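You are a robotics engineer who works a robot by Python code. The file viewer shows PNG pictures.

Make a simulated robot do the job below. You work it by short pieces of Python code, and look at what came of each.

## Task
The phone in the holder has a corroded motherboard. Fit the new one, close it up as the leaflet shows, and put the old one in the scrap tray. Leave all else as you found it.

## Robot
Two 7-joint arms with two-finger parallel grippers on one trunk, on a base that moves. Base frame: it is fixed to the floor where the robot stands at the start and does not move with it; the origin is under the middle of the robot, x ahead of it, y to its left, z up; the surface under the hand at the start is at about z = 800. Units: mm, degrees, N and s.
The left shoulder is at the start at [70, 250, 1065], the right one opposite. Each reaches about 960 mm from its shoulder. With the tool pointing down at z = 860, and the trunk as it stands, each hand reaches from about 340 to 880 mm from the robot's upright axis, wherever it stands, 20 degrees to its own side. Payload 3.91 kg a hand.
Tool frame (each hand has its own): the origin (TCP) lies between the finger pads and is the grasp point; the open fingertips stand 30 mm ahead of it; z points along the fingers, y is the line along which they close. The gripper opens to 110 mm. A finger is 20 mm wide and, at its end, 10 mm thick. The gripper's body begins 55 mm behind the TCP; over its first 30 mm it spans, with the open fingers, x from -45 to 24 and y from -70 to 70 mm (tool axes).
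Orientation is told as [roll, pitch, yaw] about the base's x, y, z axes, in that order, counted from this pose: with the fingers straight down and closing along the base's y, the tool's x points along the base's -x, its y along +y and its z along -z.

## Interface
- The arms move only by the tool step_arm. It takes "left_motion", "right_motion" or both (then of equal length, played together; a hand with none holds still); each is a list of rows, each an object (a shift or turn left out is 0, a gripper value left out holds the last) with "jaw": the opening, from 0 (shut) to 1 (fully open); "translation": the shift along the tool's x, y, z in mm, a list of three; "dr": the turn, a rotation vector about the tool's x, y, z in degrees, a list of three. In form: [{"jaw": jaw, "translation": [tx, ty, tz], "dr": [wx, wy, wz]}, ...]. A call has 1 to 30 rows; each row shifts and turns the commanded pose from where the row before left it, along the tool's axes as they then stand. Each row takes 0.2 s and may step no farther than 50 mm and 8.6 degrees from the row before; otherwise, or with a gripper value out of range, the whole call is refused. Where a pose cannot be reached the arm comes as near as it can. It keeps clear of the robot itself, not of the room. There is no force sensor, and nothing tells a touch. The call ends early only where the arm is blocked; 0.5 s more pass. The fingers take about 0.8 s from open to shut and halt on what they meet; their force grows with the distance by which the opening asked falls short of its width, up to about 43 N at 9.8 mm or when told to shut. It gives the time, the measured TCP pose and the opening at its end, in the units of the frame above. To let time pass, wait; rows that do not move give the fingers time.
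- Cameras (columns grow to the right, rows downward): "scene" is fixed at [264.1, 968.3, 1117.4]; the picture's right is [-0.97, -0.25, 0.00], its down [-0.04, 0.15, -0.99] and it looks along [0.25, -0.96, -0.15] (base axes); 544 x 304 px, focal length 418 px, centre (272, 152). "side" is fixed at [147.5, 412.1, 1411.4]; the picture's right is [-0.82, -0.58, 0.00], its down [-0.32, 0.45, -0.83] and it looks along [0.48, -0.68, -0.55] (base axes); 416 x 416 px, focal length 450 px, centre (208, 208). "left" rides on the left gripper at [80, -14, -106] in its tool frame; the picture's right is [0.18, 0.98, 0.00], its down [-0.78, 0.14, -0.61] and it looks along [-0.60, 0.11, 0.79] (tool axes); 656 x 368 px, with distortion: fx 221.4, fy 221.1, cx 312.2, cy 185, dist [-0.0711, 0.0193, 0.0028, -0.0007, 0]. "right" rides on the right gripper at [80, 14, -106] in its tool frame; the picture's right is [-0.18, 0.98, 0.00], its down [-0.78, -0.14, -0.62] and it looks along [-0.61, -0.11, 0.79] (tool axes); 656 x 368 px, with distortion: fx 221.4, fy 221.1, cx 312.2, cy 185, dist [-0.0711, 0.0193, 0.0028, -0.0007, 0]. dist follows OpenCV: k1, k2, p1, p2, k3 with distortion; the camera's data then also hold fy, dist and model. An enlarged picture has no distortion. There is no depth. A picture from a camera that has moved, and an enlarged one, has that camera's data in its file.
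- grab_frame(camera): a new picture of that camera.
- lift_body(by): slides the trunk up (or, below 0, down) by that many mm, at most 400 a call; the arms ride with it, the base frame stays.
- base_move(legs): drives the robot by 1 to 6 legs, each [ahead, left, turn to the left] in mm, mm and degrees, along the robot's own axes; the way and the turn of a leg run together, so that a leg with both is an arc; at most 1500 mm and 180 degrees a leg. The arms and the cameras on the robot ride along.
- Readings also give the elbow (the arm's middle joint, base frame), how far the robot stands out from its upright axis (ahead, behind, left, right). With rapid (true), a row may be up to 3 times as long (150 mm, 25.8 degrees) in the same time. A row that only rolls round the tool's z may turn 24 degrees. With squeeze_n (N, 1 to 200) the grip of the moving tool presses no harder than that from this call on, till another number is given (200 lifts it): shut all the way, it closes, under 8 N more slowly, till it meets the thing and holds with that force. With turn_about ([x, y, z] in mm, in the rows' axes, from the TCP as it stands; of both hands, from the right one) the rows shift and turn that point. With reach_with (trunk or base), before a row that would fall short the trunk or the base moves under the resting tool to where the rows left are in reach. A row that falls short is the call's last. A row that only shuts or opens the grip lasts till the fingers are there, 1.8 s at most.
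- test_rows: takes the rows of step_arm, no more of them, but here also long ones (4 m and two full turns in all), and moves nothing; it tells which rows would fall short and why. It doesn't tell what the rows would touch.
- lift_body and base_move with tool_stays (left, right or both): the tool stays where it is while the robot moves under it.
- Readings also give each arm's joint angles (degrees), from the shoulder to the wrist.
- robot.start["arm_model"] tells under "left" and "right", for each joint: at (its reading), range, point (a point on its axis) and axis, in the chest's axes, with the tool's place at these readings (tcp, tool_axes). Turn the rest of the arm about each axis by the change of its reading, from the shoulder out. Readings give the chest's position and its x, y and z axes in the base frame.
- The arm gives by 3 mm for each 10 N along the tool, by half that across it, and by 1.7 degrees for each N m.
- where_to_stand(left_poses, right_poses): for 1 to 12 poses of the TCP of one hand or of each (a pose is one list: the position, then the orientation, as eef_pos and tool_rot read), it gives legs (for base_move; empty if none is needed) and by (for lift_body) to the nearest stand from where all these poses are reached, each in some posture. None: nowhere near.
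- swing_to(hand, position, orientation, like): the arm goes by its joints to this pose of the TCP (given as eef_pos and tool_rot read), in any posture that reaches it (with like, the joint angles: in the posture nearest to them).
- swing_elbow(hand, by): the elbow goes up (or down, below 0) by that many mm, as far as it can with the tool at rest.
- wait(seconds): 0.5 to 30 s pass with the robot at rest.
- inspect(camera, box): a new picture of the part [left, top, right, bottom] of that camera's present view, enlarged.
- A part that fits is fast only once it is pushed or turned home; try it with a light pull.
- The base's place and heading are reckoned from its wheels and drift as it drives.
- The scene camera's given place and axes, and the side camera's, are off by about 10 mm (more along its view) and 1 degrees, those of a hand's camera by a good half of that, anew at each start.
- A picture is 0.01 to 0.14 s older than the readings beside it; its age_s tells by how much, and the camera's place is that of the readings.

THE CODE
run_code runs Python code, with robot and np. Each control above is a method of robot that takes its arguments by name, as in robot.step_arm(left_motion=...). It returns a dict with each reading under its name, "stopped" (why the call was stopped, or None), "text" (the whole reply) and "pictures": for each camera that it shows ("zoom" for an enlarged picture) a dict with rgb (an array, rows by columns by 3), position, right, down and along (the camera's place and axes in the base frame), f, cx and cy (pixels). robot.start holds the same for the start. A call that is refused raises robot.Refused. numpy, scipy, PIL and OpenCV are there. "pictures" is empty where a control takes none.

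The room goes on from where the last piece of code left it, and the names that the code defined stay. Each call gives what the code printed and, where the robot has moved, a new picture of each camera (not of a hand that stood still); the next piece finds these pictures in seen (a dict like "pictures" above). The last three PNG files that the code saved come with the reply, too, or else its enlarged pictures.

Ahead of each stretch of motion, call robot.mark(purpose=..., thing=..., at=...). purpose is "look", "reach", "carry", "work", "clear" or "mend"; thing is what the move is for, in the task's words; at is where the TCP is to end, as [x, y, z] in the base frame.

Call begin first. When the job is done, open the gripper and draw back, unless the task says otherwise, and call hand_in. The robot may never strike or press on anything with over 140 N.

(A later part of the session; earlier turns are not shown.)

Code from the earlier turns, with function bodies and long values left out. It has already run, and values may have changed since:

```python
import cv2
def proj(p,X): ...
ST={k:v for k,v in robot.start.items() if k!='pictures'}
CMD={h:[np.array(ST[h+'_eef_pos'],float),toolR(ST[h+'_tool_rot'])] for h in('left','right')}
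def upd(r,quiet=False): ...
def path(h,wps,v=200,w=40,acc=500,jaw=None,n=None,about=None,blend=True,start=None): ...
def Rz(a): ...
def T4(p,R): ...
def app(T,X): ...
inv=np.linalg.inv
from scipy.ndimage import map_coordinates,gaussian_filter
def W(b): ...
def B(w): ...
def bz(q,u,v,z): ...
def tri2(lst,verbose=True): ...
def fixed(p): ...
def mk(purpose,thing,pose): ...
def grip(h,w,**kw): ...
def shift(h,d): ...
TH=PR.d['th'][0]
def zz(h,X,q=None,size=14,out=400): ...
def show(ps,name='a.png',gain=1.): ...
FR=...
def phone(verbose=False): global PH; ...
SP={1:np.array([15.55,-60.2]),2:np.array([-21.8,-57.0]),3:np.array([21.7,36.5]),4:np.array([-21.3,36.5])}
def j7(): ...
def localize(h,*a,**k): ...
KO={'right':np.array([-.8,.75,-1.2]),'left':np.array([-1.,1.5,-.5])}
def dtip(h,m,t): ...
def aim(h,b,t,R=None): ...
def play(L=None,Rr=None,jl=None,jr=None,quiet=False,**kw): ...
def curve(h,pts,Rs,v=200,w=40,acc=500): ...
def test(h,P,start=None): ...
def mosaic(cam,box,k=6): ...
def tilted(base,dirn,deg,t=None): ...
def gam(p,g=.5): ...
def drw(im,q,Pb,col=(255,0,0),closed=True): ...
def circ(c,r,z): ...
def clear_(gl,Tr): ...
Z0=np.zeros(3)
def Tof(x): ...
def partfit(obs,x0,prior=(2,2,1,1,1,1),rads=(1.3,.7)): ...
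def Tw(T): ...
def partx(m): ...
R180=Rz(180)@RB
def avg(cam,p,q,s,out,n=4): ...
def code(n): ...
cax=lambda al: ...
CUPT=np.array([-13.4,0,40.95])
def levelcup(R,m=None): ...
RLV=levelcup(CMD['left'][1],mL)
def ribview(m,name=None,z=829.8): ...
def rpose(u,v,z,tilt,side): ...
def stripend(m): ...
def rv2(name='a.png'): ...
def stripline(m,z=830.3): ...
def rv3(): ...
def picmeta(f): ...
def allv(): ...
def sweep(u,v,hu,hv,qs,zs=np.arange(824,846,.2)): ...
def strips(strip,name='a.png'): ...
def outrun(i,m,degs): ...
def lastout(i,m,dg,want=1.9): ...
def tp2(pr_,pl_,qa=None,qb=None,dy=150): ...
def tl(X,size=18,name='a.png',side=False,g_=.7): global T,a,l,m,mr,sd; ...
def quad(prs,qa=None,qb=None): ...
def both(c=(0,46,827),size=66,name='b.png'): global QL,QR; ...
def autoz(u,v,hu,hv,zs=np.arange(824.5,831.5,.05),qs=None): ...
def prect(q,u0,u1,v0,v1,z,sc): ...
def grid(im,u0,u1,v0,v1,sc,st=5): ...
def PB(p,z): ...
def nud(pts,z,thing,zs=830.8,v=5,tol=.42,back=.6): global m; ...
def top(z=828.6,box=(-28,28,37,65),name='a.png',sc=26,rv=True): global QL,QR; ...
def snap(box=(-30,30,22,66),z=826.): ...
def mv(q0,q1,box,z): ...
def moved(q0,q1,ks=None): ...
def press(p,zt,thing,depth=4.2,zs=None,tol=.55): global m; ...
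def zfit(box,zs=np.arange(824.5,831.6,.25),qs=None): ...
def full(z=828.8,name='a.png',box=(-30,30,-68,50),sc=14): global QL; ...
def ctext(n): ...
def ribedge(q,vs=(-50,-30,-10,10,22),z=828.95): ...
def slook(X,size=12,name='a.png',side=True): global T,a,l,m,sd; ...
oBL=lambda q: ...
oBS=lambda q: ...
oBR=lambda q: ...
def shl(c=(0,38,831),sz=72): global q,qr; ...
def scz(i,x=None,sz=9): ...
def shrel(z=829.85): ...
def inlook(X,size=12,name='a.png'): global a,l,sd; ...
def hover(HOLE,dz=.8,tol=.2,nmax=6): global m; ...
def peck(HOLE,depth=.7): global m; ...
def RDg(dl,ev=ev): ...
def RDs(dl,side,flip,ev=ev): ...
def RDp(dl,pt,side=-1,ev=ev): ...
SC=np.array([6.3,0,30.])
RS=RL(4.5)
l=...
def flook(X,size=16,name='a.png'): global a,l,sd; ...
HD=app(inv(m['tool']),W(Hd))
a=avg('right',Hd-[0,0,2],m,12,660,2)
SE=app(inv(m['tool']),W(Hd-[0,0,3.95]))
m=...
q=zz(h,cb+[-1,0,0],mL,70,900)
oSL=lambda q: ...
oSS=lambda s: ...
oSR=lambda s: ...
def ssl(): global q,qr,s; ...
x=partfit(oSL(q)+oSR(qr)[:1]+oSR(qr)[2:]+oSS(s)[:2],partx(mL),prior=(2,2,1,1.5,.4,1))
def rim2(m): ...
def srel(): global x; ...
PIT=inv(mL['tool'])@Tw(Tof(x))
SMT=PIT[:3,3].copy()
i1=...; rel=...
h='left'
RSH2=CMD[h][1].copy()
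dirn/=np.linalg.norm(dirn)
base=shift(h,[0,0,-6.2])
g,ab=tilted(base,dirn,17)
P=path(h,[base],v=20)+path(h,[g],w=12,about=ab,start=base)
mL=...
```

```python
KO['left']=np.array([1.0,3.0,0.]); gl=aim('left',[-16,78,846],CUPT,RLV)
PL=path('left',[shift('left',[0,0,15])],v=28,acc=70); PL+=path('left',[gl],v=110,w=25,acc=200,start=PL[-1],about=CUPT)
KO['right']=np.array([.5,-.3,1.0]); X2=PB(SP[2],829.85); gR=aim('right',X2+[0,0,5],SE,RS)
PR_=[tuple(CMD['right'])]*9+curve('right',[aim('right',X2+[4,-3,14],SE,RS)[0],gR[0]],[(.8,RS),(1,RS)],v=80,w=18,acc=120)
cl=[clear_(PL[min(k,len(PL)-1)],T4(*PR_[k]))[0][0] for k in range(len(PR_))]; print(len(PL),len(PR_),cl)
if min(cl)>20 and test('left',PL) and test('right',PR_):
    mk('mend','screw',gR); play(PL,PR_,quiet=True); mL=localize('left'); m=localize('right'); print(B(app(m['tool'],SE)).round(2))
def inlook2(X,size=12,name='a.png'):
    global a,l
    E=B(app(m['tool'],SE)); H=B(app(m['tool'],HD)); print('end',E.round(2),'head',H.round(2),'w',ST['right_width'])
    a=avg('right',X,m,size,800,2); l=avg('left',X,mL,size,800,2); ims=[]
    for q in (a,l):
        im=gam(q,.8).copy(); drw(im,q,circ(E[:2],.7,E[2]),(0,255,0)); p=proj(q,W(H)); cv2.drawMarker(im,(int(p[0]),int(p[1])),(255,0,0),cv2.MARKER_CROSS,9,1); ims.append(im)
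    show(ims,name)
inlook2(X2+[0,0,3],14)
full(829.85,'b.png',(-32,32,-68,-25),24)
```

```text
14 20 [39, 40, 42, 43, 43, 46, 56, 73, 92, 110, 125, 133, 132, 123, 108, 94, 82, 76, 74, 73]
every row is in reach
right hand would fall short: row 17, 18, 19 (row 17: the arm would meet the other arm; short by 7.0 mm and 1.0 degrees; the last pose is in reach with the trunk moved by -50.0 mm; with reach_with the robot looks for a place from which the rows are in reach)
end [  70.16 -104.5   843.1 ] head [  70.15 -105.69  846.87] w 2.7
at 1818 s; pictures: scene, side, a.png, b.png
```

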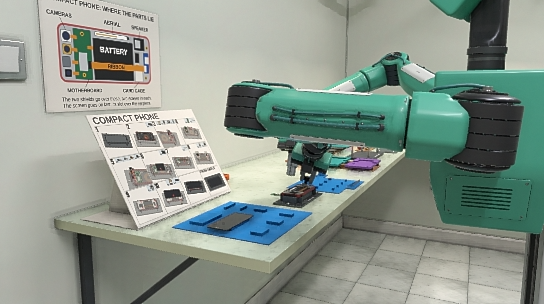

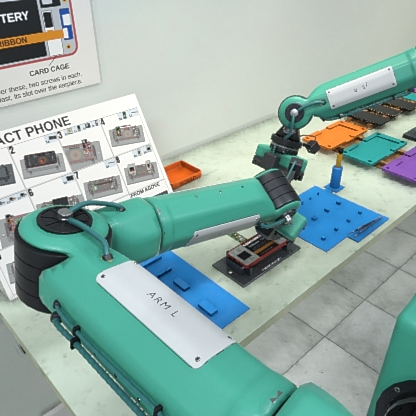

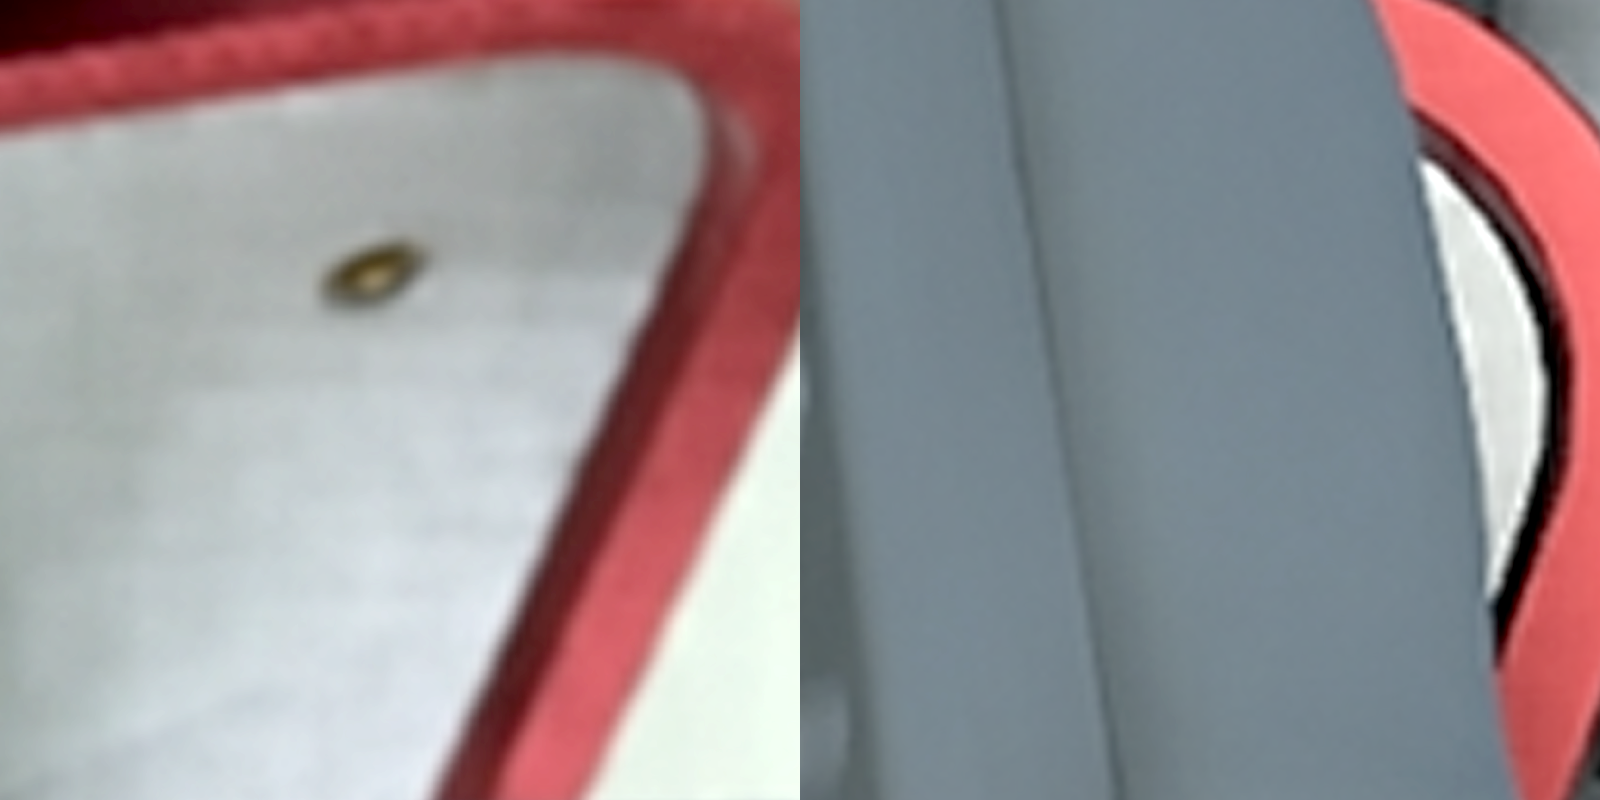

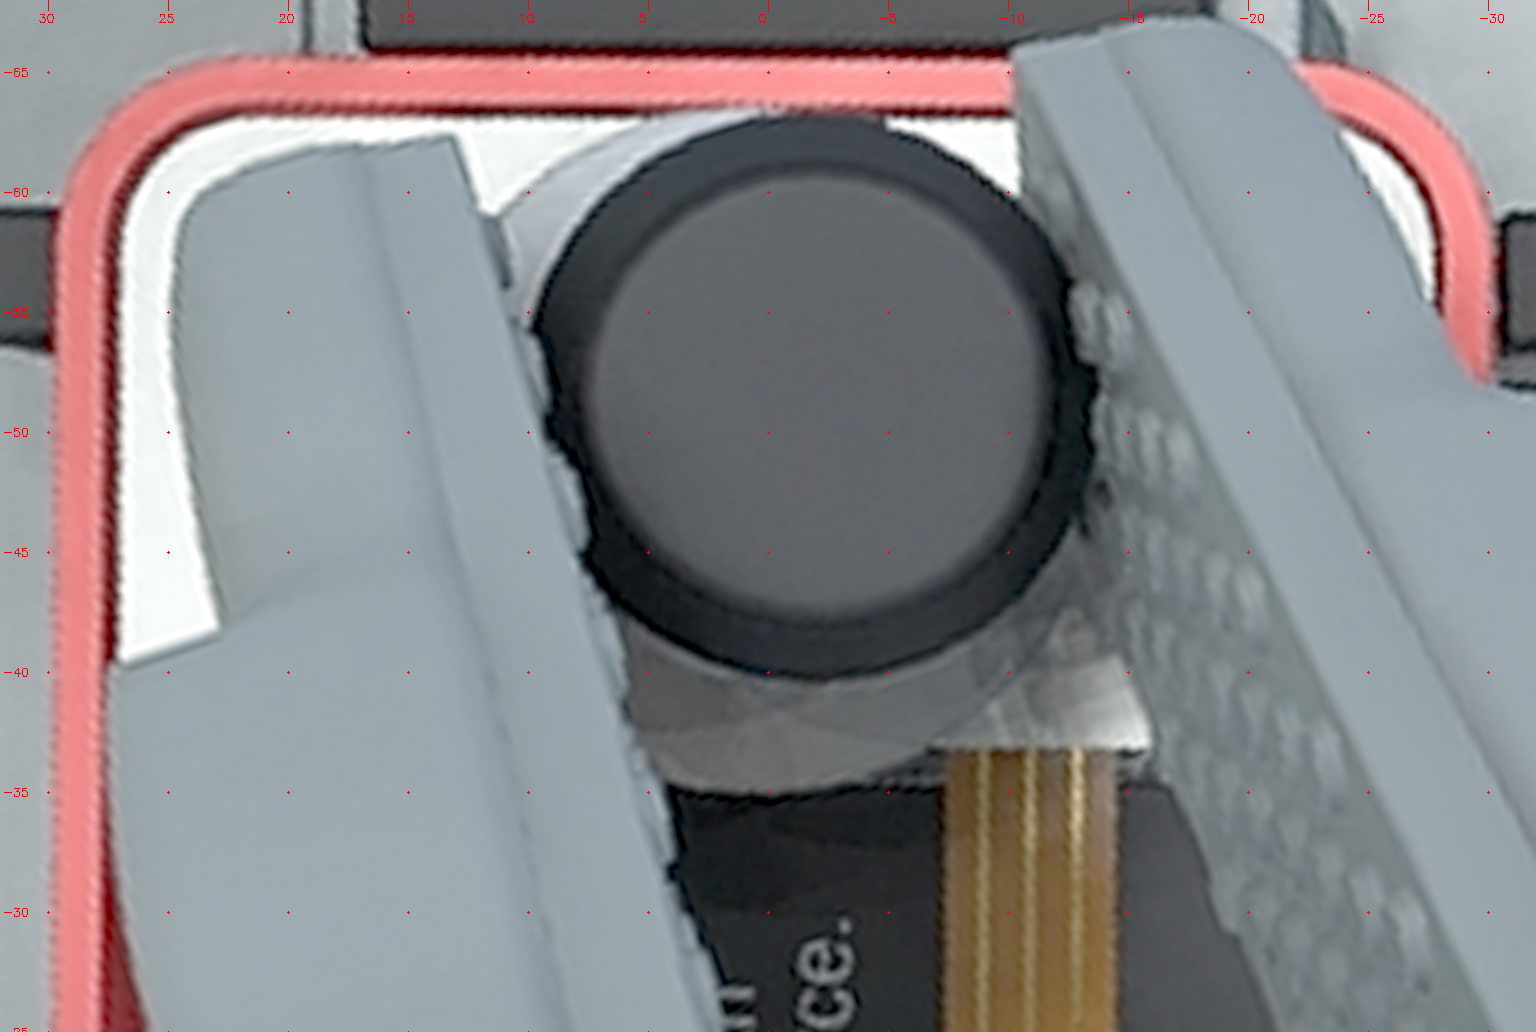

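```python
mk('clear','small shield',gl); play(PL,quiet=True); mL=localize('left'); phone(True)
full(829.85,'b.png',(-32,32,-68,45),14); X2=PB(SP[2],829.85); hl2=avg('left',X2,mL,8,500,3); hs2=avg('side',X2,None,8,500,3); show([gam(hl2,.8),gam(hs2,.8)],'c.png')
gR=aim('right',X2+[0,0,5],SE,RS); PR_=curve('right',[aim('right',X2+[4,-3,14],SE,RS)[0],gR[0]],[(.8,RS),(1,RS)],v=80,w=18,acc=120)
if test('right',PR_):
    mk('mend','screw',gR); play(Rr=PR_,quiet=True); m=localize('right'); inlook2(X2+[0,0,3],14)
```

```text
left loc n 7 4 46 med 0.06 0.31 0.08 sd 0.1 B [-18.65  92.31 887.76] -cmd [1.3  2.69 1.3 ] [0.1  0.32 0.15]
 phone [-0.23 -0.2   0.01] [('of', 7, np.float64(-0.02)), ('or', 30, np.float64(0.01)), ('in', 30, np.float64(0.06)), ('il', 8, np.float64(-0.11))]
every row is in reach
right loc n 6 2 60 med 0.06 0.1 0.09 sd 0.07 B [-21.23 -53.45 868.32] -cmd [ 1.48 -1.52  0.56] [-0.19  0.27  0.12]
end [-21.28 -58.46 834.41] head [-21.27 -58.47 838.36] w 2.7
at 1824 s; pictures: scene, right, left, side, b.png, c.png, a.png
```

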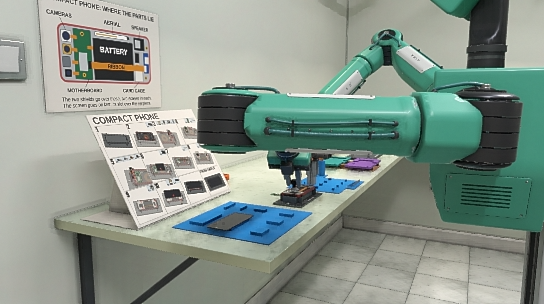

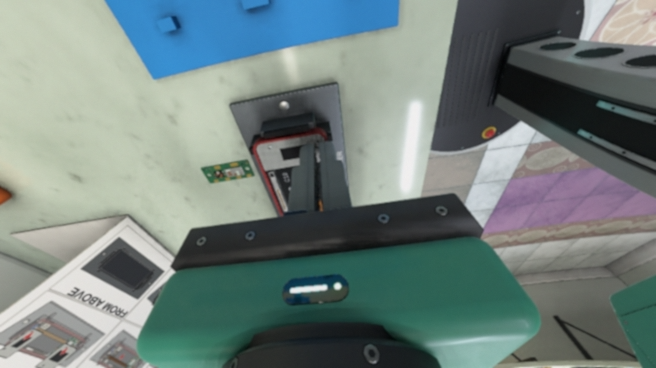

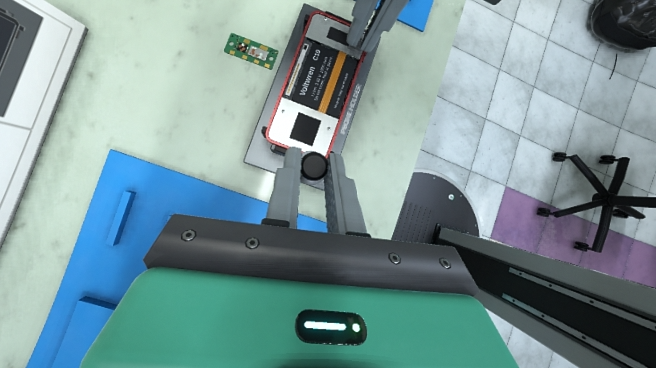

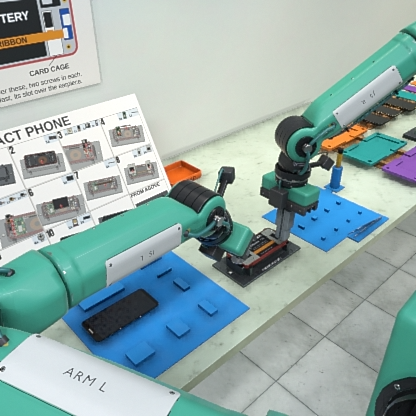

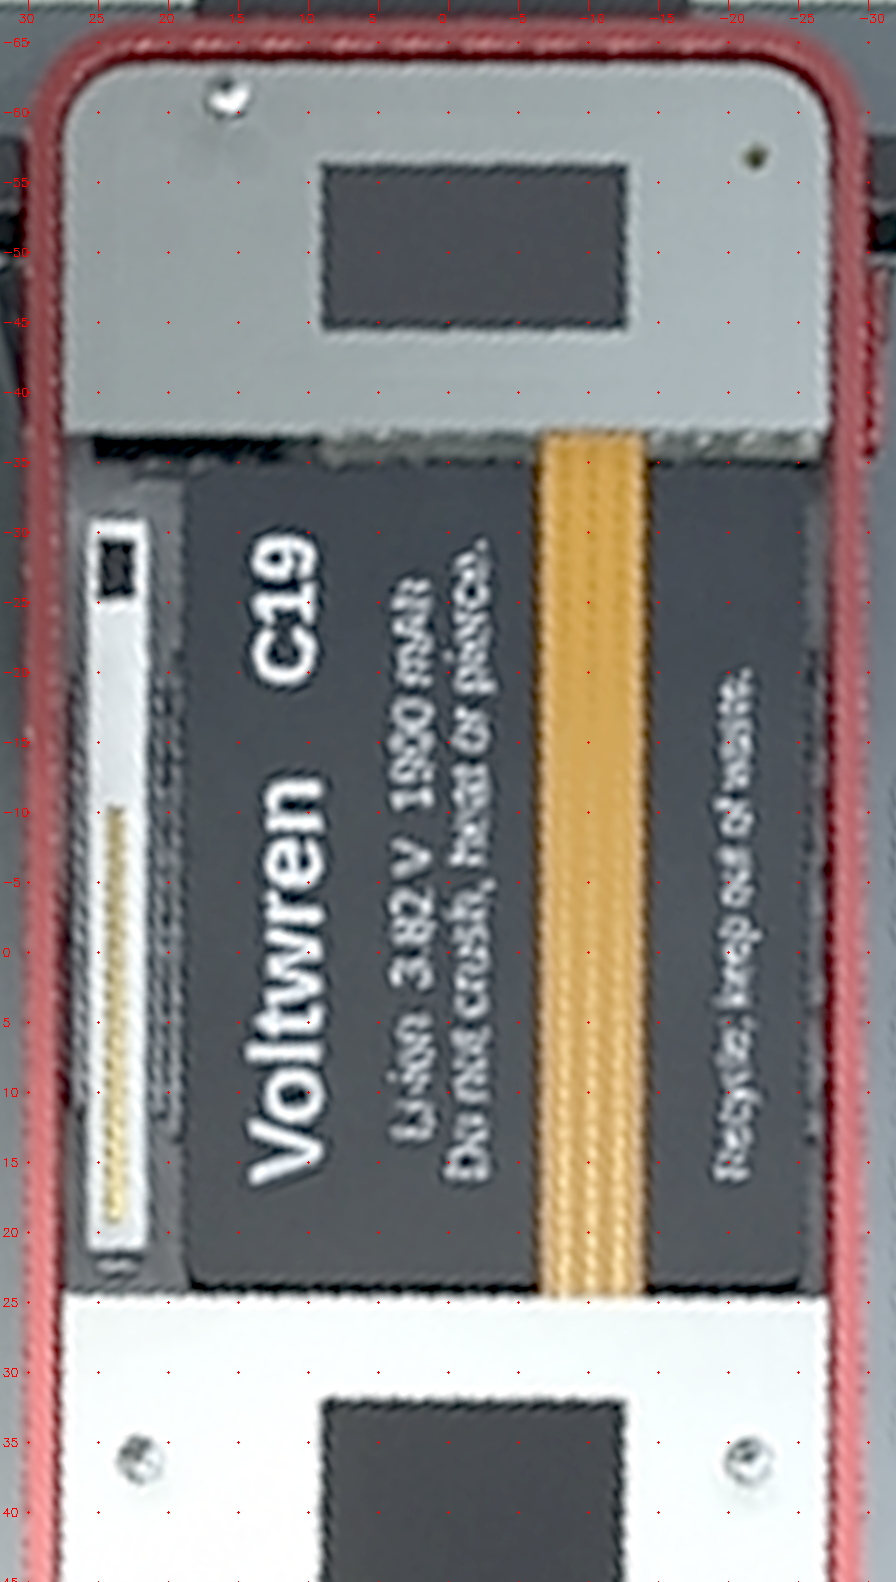

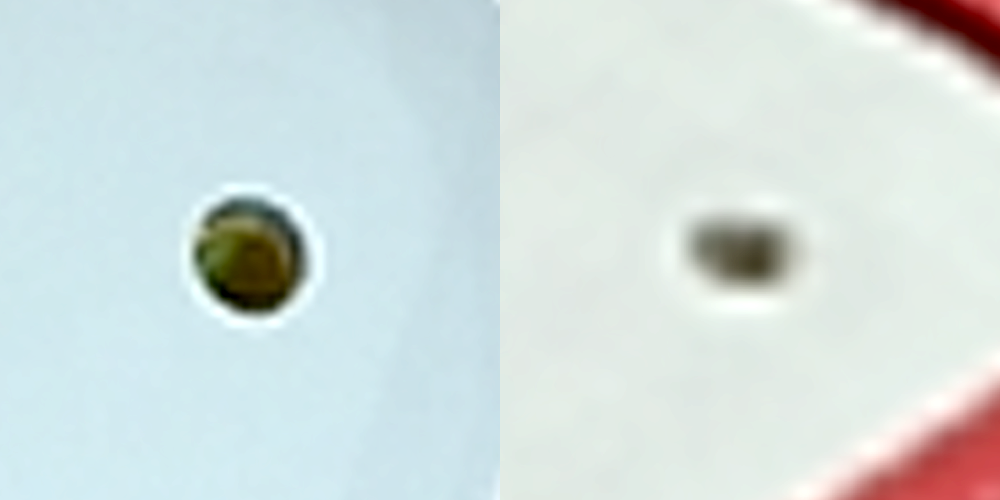

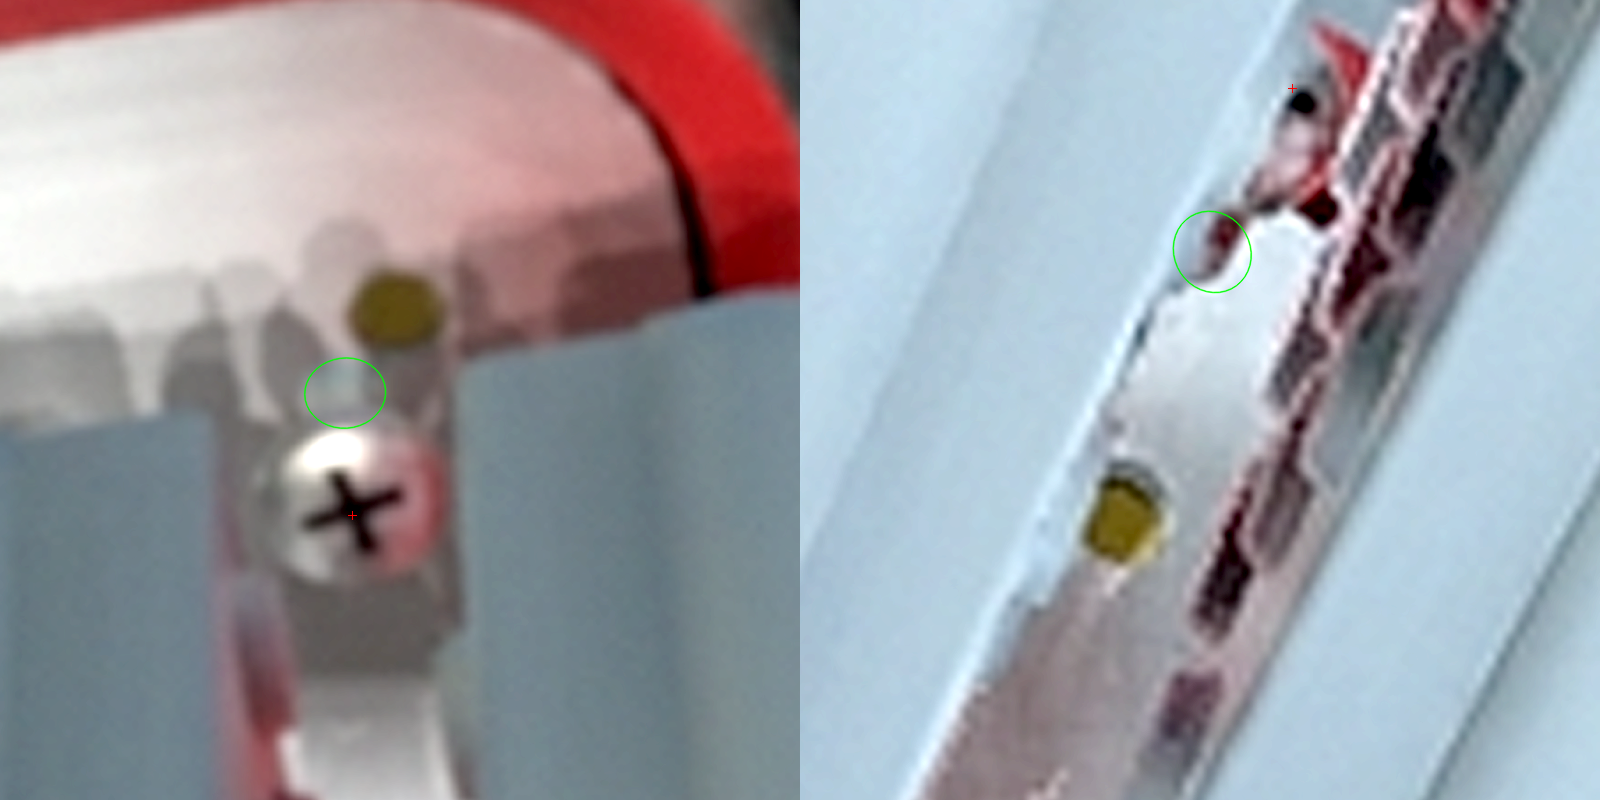

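```python
h='right'; Ht=B(tri2([(a,397,308),(hl2,251,256)])); HOLE=bz(a,397,308,830.05); print(HOLE.round(2))
d=bz(a,352,511,B(app(m['tool'],HD))[2])-B(app(m['tool'],HD)); d[2]=0; HD=app(inv(m['tool']),W(B(app(m['tool'],HD))+d)); SE=app(inv(m['tool']),W(B(app(m['tool'],SE))+d))
mk('mend','screw',aim(h,HOLE-[0,0,1.4],SE)); e=hover(HOLE,dz=.9,tol=.22,nmax=5)
inlook2(HOLE+[0,0,1.5],10)
```

```text
B [-22.17 -57.17 829.76] miss [0.01, 0.01]
[-22.19 -57.32 830.02]
  e [-0.9   1.21 -3.49]
  e [-0.07  0.31 -0.43]
  e [-0.53 -0.12  0.62]
  e [-0.27 -0.1   0.55]
  e [-0.15 -0.04  0.58]
  e [ 0.7  -0.43 -0.04]
end [-22.89 -56.89 830.96] head [-22.88 -56.89 834.91] w 2.7
at 1827 s; pictures: scene, right, side, a.png
```

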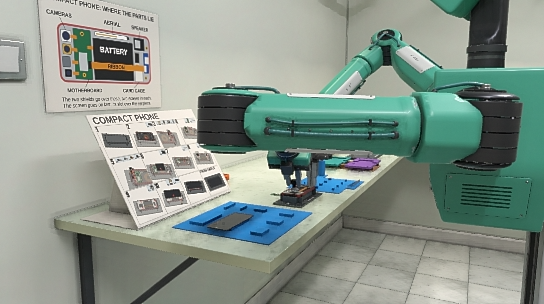

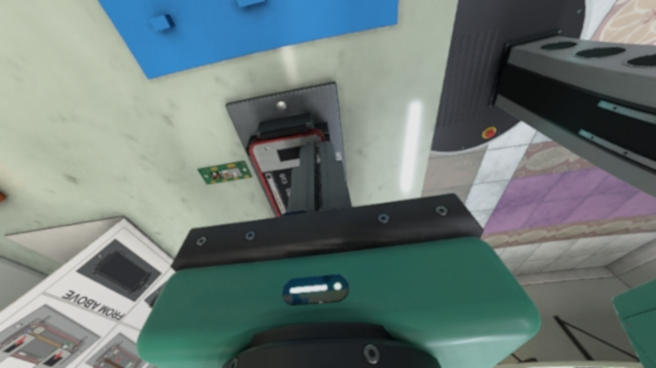

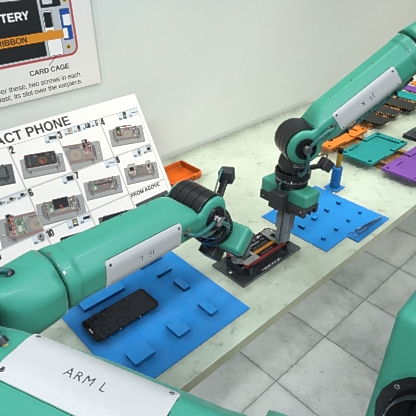

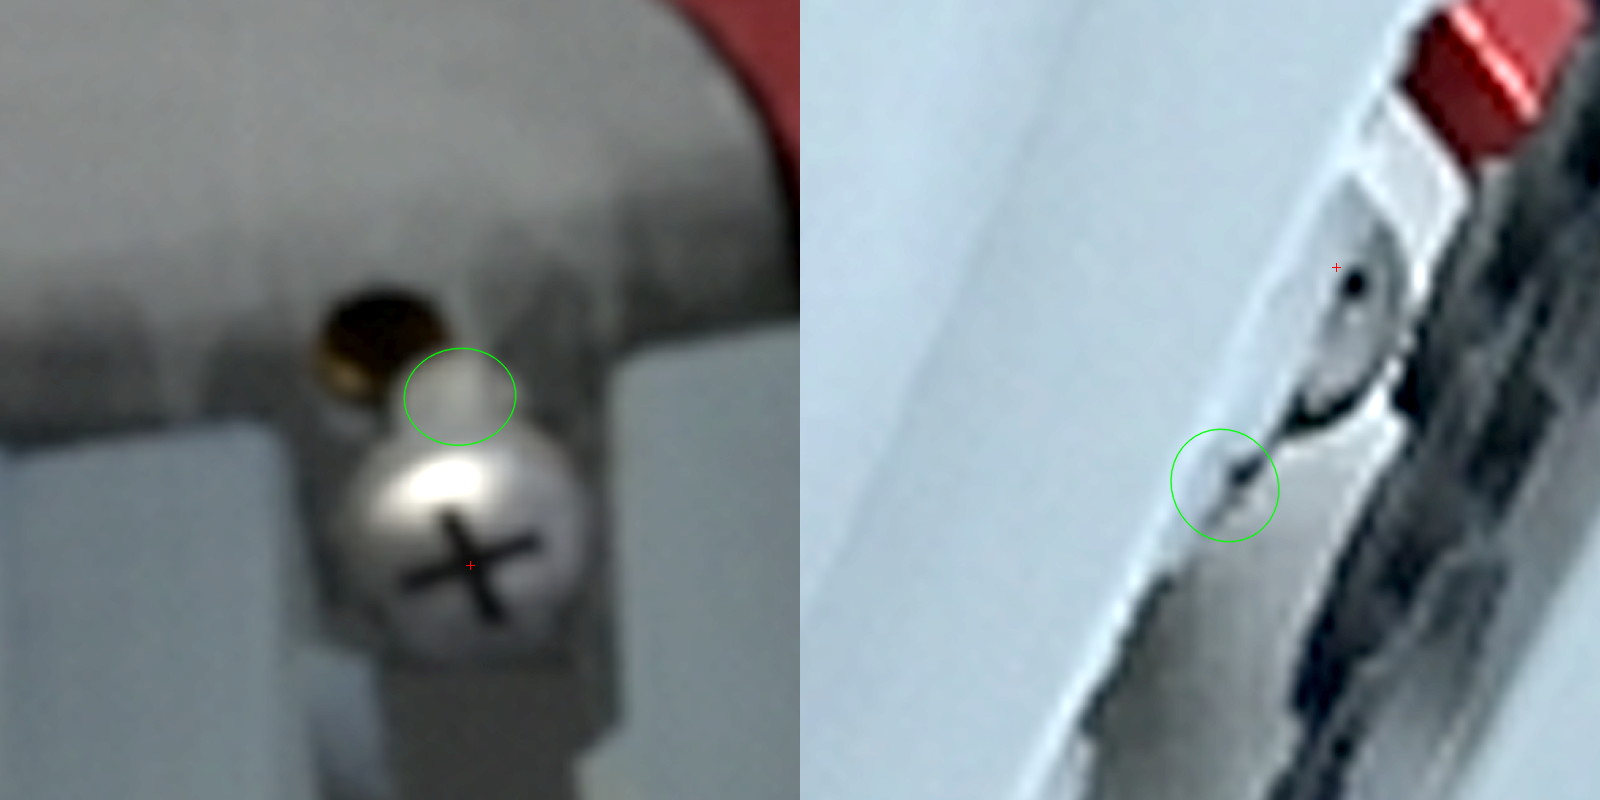

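```python
h='right'; HOLE=bz(a,384,346,830.0); print(HOLE.round(2))
for k in range(5):
    e=HOLE-B(app(m['tool'],SE)); print('  e',e.round(2))
    if np.hypot(*e[:2])<.26: break
    play(Rr=[shift(h,[e[0]*.85,e[1]*.85,(e[2]+.9)*.6])],quiet=True); m=localize(h,verbose=False)
if np.hypot(*e[:2])<.26: peck(HOLE,.8)
inlook2(HOLE+[0,0,1.5],10)
```

```text
[-22.02 -57.19 829.97]
  e [ 0.88 -0.3  -0.99]
  e [ 0.77 -0.18 -0.91]
  e [-0.66  0.16 -1.01]
  e [ 0.27 -0.47 -0.84]
  e [ 0.06  0.36 -2.01]
end [-21.69 -57.33 830.99] head [-21.68 -57.33 834.94] w 2.7
at 1829 s; pictures: scene, side, a.png
```

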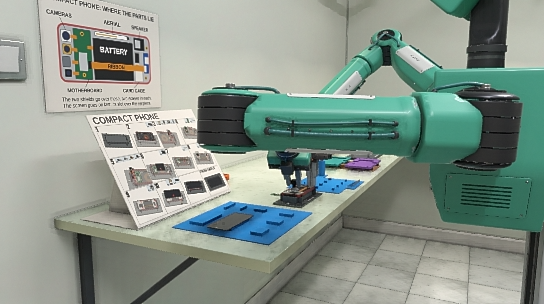

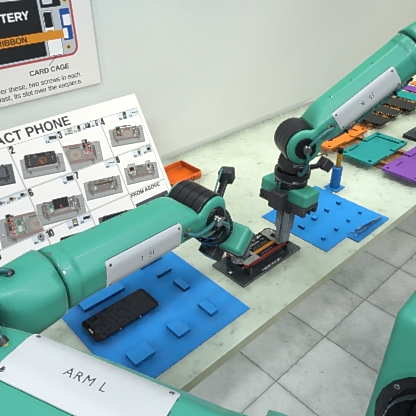

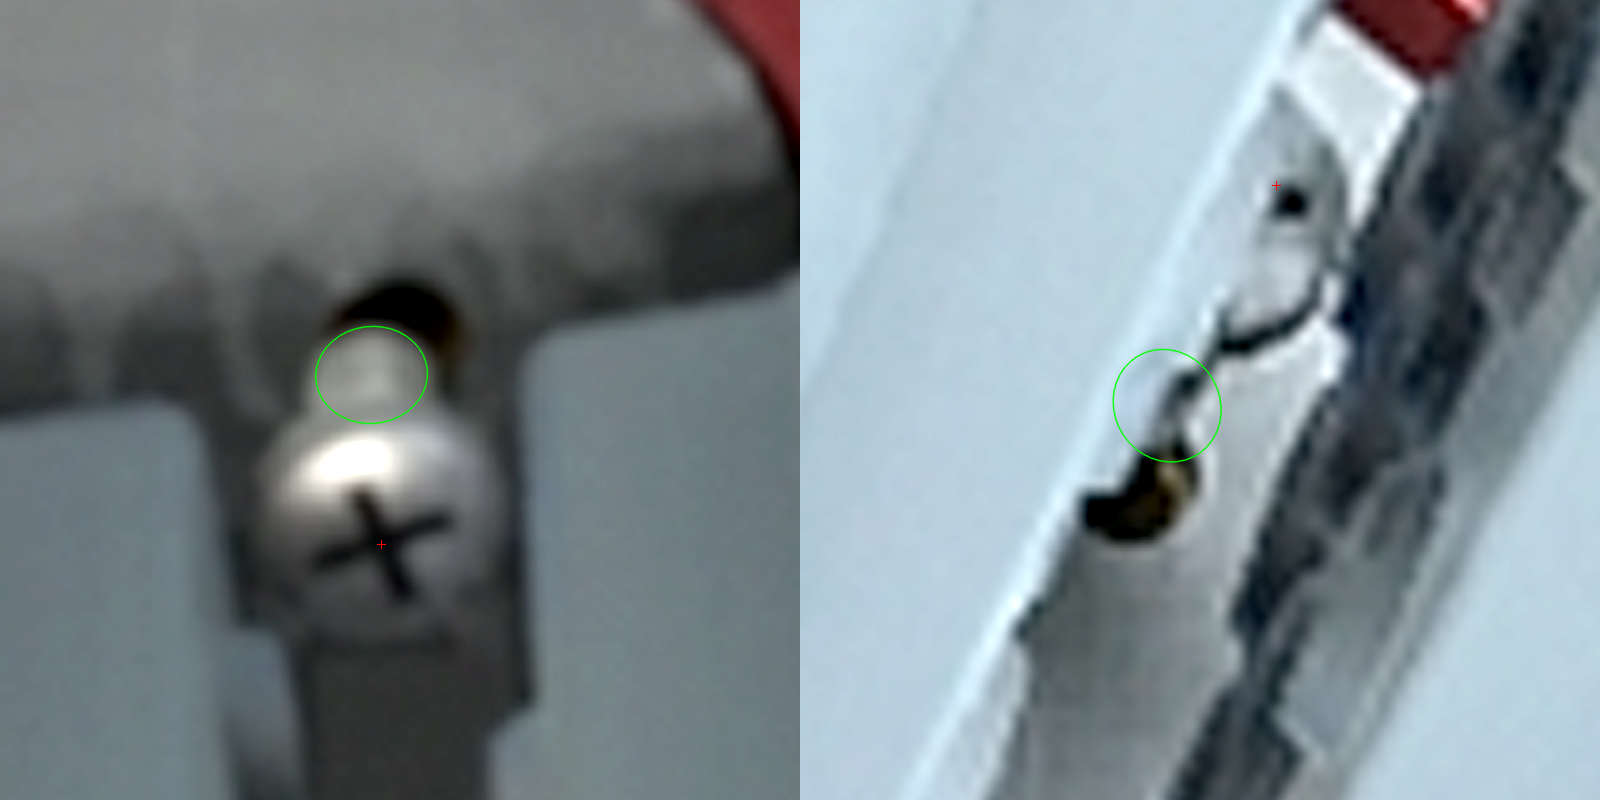

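```python
h='right'; peck(HOLE,.8); inlook2(HOLE+[0,0,1.5],10)
```

```text
rel [ 0.16 -0.01 -1.41]
end [-21.86 -57.2  828.56] head [-21.85 -57.2  832.51] w 2.7
at 1830 s; pictures: scene, side, a.png
```

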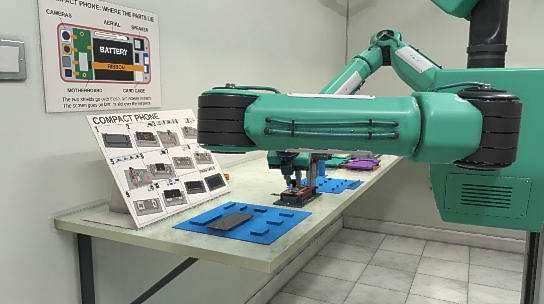

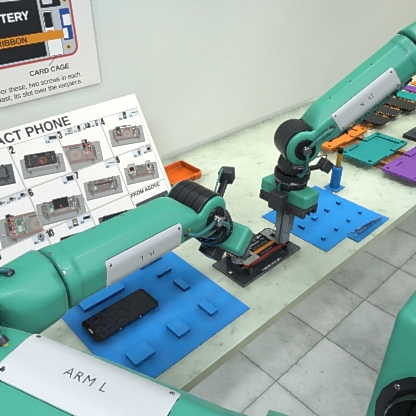

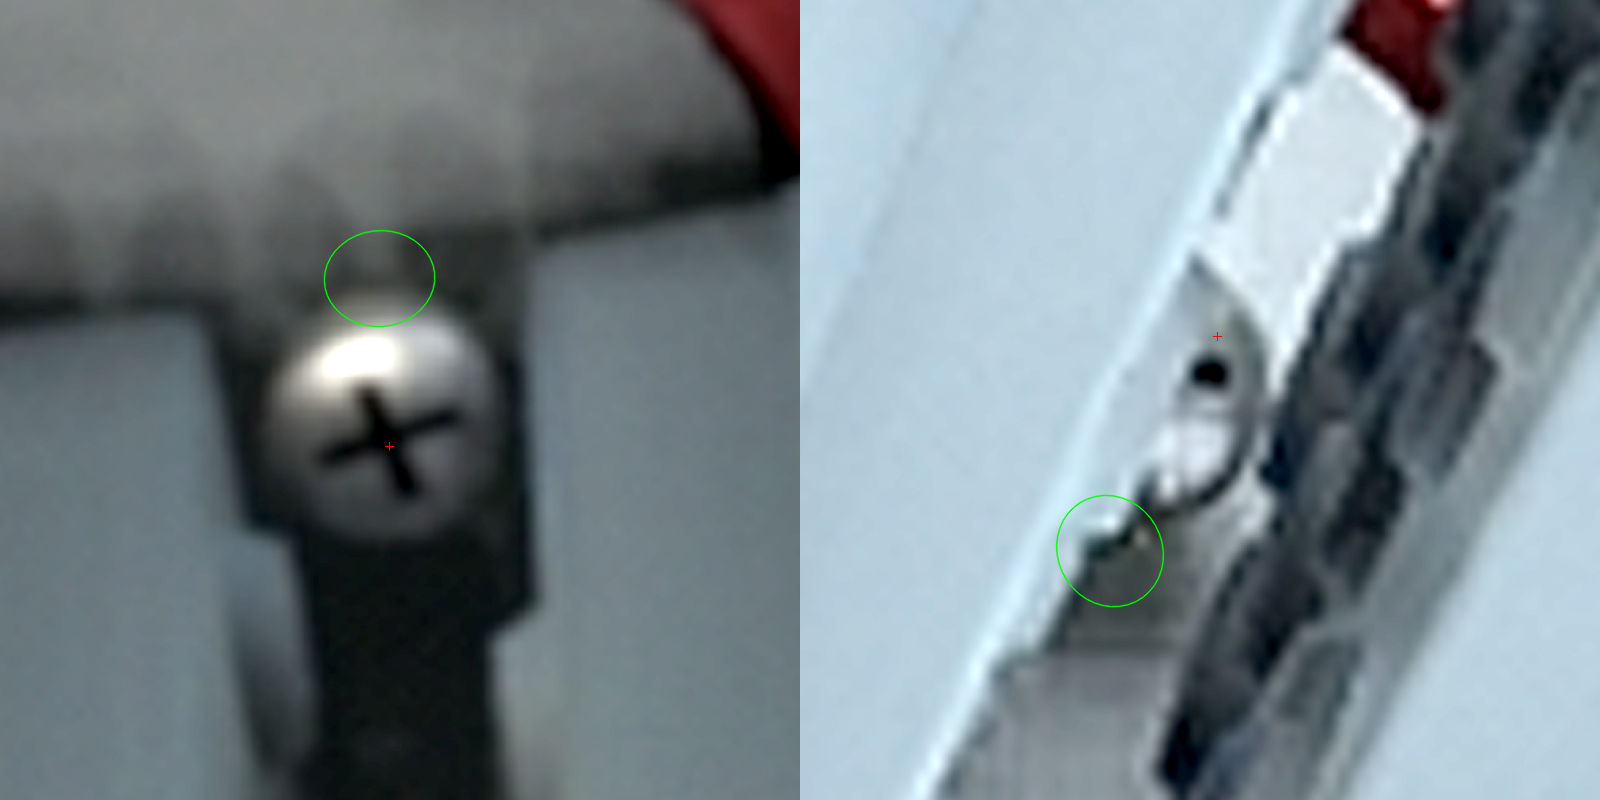

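```python
h='right'; mk('clear','screw',shift(h,[0,0,10])); grip(h,9,quiet=True,squeeze_n=200); print(ST['right_width'])
if ST['right_width']<6: r=robot.wait(seconds=.6); upd(r); print(ST['right_width'])
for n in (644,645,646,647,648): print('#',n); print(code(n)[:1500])
m=localize(h,verbose=False); inlook2(HOLE+[0,0,1.5],12)
```

```text
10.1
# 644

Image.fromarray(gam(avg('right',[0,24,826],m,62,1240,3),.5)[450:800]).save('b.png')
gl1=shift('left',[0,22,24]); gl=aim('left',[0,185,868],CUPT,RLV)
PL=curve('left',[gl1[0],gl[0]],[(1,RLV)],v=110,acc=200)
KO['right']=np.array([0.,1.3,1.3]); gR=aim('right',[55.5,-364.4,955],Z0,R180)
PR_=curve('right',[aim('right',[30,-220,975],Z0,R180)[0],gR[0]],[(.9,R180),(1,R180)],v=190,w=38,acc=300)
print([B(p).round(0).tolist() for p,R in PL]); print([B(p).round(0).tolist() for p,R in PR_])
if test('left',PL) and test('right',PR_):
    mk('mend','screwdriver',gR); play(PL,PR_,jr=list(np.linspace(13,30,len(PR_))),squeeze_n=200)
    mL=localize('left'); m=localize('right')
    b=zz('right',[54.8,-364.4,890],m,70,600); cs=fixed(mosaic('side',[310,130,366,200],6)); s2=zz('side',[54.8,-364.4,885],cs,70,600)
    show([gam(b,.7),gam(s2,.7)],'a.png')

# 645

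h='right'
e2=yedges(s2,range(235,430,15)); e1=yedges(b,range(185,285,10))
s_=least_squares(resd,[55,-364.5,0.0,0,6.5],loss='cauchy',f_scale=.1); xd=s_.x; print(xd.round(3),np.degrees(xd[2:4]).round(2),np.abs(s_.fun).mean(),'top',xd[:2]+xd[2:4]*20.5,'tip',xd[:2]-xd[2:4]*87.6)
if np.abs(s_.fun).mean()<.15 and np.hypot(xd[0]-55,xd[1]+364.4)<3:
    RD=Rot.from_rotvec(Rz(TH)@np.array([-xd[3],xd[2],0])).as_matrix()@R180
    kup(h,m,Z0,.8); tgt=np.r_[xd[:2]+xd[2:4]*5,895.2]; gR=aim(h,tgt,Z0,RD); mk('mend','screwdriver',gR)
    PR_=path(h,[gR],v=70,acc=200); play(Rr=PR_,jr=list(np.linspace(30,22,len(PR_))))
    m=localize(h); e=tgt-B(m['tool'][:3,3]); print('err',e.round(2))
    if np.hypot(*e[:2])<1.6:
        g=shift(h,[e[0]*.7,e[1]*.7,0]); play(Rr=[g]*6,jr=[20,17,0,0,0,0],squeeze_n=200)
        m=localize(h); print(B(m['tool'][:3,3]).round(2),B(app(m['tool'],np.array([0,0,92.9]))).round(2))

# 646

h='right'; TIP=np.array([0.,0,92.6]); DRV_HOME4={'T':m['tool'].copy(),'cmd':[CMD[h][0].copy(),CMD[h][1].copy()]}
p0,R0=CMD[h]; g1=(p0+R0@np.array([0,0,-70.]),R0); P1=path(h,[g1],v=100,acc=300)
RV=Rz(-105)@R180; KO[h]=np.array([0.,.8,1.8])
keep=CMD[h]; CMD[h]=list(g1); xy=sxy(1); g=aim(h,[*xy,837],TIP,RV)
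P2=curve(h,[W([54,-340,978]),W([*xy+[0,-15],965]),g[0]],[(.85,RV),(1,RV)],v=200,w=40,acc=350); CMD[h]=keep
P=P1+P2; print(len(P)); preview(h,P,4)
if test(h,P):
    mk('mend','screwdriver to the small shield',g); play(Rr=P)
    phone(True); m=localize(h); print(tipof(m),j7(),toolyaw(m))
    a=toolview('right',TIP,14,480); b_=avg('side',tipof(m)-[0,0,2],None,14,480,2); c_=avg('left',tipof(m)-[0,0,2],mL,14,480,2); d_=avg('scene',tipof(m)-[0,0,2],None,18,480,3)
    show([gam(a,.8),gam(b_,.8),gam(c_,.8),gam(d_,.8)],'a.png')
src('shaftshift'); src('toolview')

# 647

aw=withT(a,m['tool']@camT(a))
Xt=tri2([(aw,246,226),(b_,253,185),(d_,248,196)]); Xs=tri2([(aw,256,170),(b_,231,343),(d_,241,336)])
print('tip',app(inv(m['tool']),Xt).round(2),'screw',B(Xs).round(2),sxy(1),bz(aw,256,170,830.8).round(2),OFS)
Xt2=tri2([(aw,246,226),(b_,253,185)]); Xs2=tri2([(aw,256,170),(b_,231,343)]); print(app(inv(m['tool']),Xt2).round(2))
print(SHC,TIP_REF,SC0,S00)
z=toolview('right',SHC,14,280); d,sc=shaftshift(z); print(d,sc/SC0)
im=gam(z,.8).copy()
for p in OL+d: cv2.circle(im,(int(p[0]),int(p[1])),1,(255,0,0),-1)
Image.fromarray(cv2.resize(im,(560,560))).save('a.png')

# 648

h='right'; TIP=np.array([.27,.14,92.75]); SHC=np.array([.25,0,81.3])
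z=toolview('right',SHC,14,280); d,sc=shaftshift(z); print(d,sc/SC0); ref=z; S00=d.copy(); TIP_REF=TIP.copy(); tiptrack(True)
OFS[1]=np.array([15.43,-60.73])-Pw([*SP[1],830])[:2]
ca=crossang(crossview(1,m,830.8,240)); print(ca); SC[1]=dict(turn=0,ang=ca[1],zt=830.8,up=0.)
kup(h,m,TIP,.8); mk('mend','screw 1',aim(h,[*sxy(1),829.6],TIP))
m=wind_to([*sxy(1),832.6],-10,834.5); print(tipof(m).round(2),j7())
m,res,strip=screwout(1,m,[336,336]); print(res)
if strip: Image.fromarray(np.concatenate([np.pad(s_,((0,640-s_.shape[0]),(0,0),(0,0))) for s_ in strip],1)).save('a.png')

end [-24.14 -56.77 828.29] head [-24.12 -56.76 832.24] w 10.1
at 1831 s; pictures: scene, right, side, a.png
```

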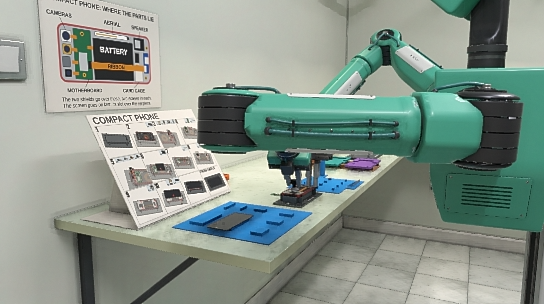

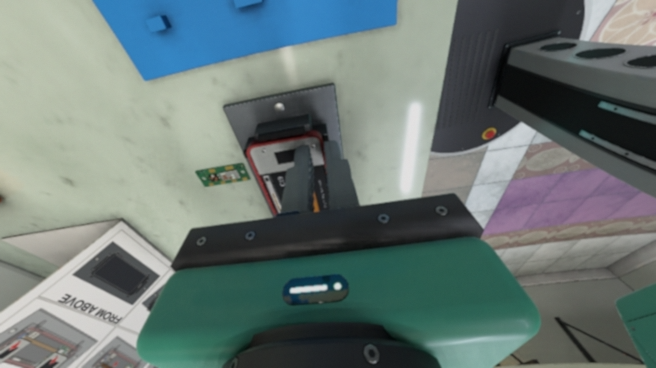

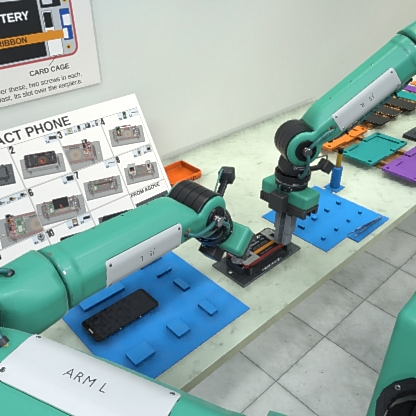

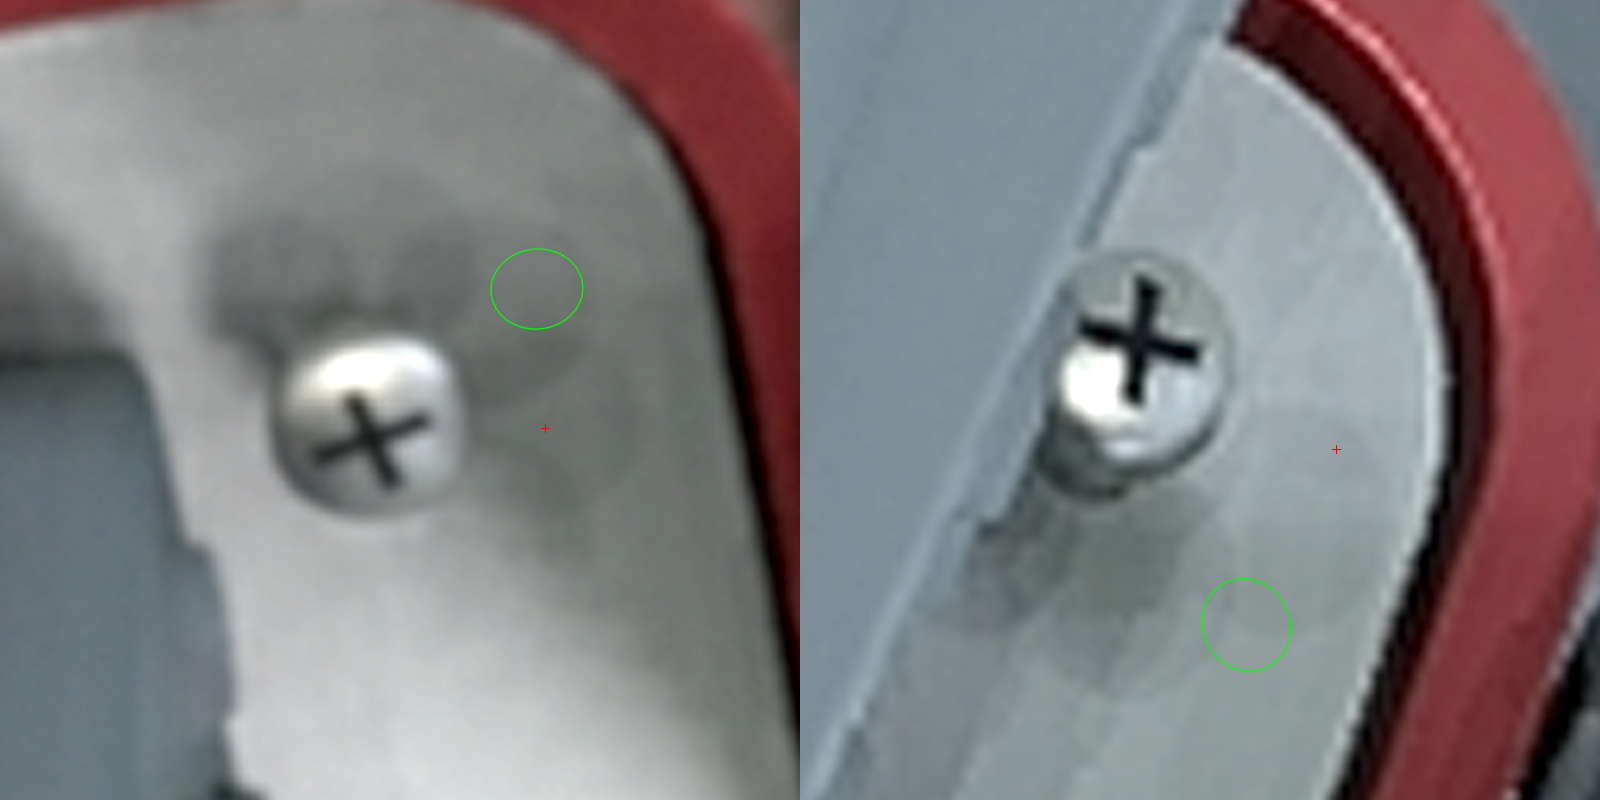

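```python
SCF=SC; SC={}
gl=aim('left',[0,185,868],CUPT,RLV); PL=curve('left',[shift('left',[0,22,14])[0],gl[0]],[(1,RLV)],v=110,acc=200)
KO['right']=np.array([0.,1.3,1.3]); gR=aim('right',[55.5,-364.4,955],Z0,R180); R0=CMD['right'][1]
PR_=curve('right',[shift('right',[1.5,0,26])[0],aim('right',[20,-200,975],Z0,R180)[0],gR[0]],[(.07,R0),(.9,R180),(1,R180)],v=190,w=38,acc=300)
print([B(p).round(0).tolist() for p,R in PR_]); print((Rz(-TH)@R180).round(2))
if test('left',PL) and test('right',PR_):
    mk('reach','screwdriver',gR); play(PL,PR_,jr=[None]*3+list(np.linspace(14,30,len(PR_)-3)),squeeze_n=200,quiet=True)
    mL=localize('left'); m=localize('right'); phone(True)
    b=zz('right',[54.8,-364.4,890],m,70,600); cs=fixed(mosaic('side',[310,130,366,200],6)); s2=zz('side',[54.8,-364.4,885],cs,70,600)
    show([gam(b,.7),gam(s2,.7),gam(avg('side',[0,-10,830],None,115,600,2),.8)],'a.png')
```

```text
[[-23.0, -51.0, 868.0], [-21.0, -54.0, 885.0], [-17.0, -69.0, 898.0], [-11.0, -90.0, 910.0], [-5.0, -111.0, 922.0], [1.0, -132.0, 934.0], [7.0, -153.0, 946.0], [13.0, -175.0, 958.0], [19.0, -198.0, 967.0], [24.0, -222.0, 970.0], [30.0, -247.0, 968.0], [35.0, -271.0, 965.0], [40.0, -295.0, 962.0], [46.0, -320.0, 959.0], [51.0, -343.0, 956.0], [54.0, -360.0, 954.0], [56.0, -366.0, 954.0]]
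[[ 1. -0.  0.]
 [-0. -1.  0.]
 [ 0.  0. -1.]]
every row is in reach
every row is in reach
left loc n 9 3 37 med 0.05 0.33 0.08 sd 0.1 B [ -2.77 199.44 908.77] -cmd [1.12 2.82 0.31] [0.12 0.33 0.17]
right loc n 23 0 81 med 0.1 None 0.12 sd 0.08 B [  57.08 -363.65  957.61] -cmd [1.62 2.05 3.91] [-0.27  0.16  0.  ]
 phone [0.17 0.05 0.13] [('of', 27, np.float64(0.0)), ('or', 26, np.float64(0.11)), ('in', 30, np.float64(0.09)), ('il', 30, np.float64(-0.02))]
at 1835 s; pictures: scene, right, left, side, a.png
```

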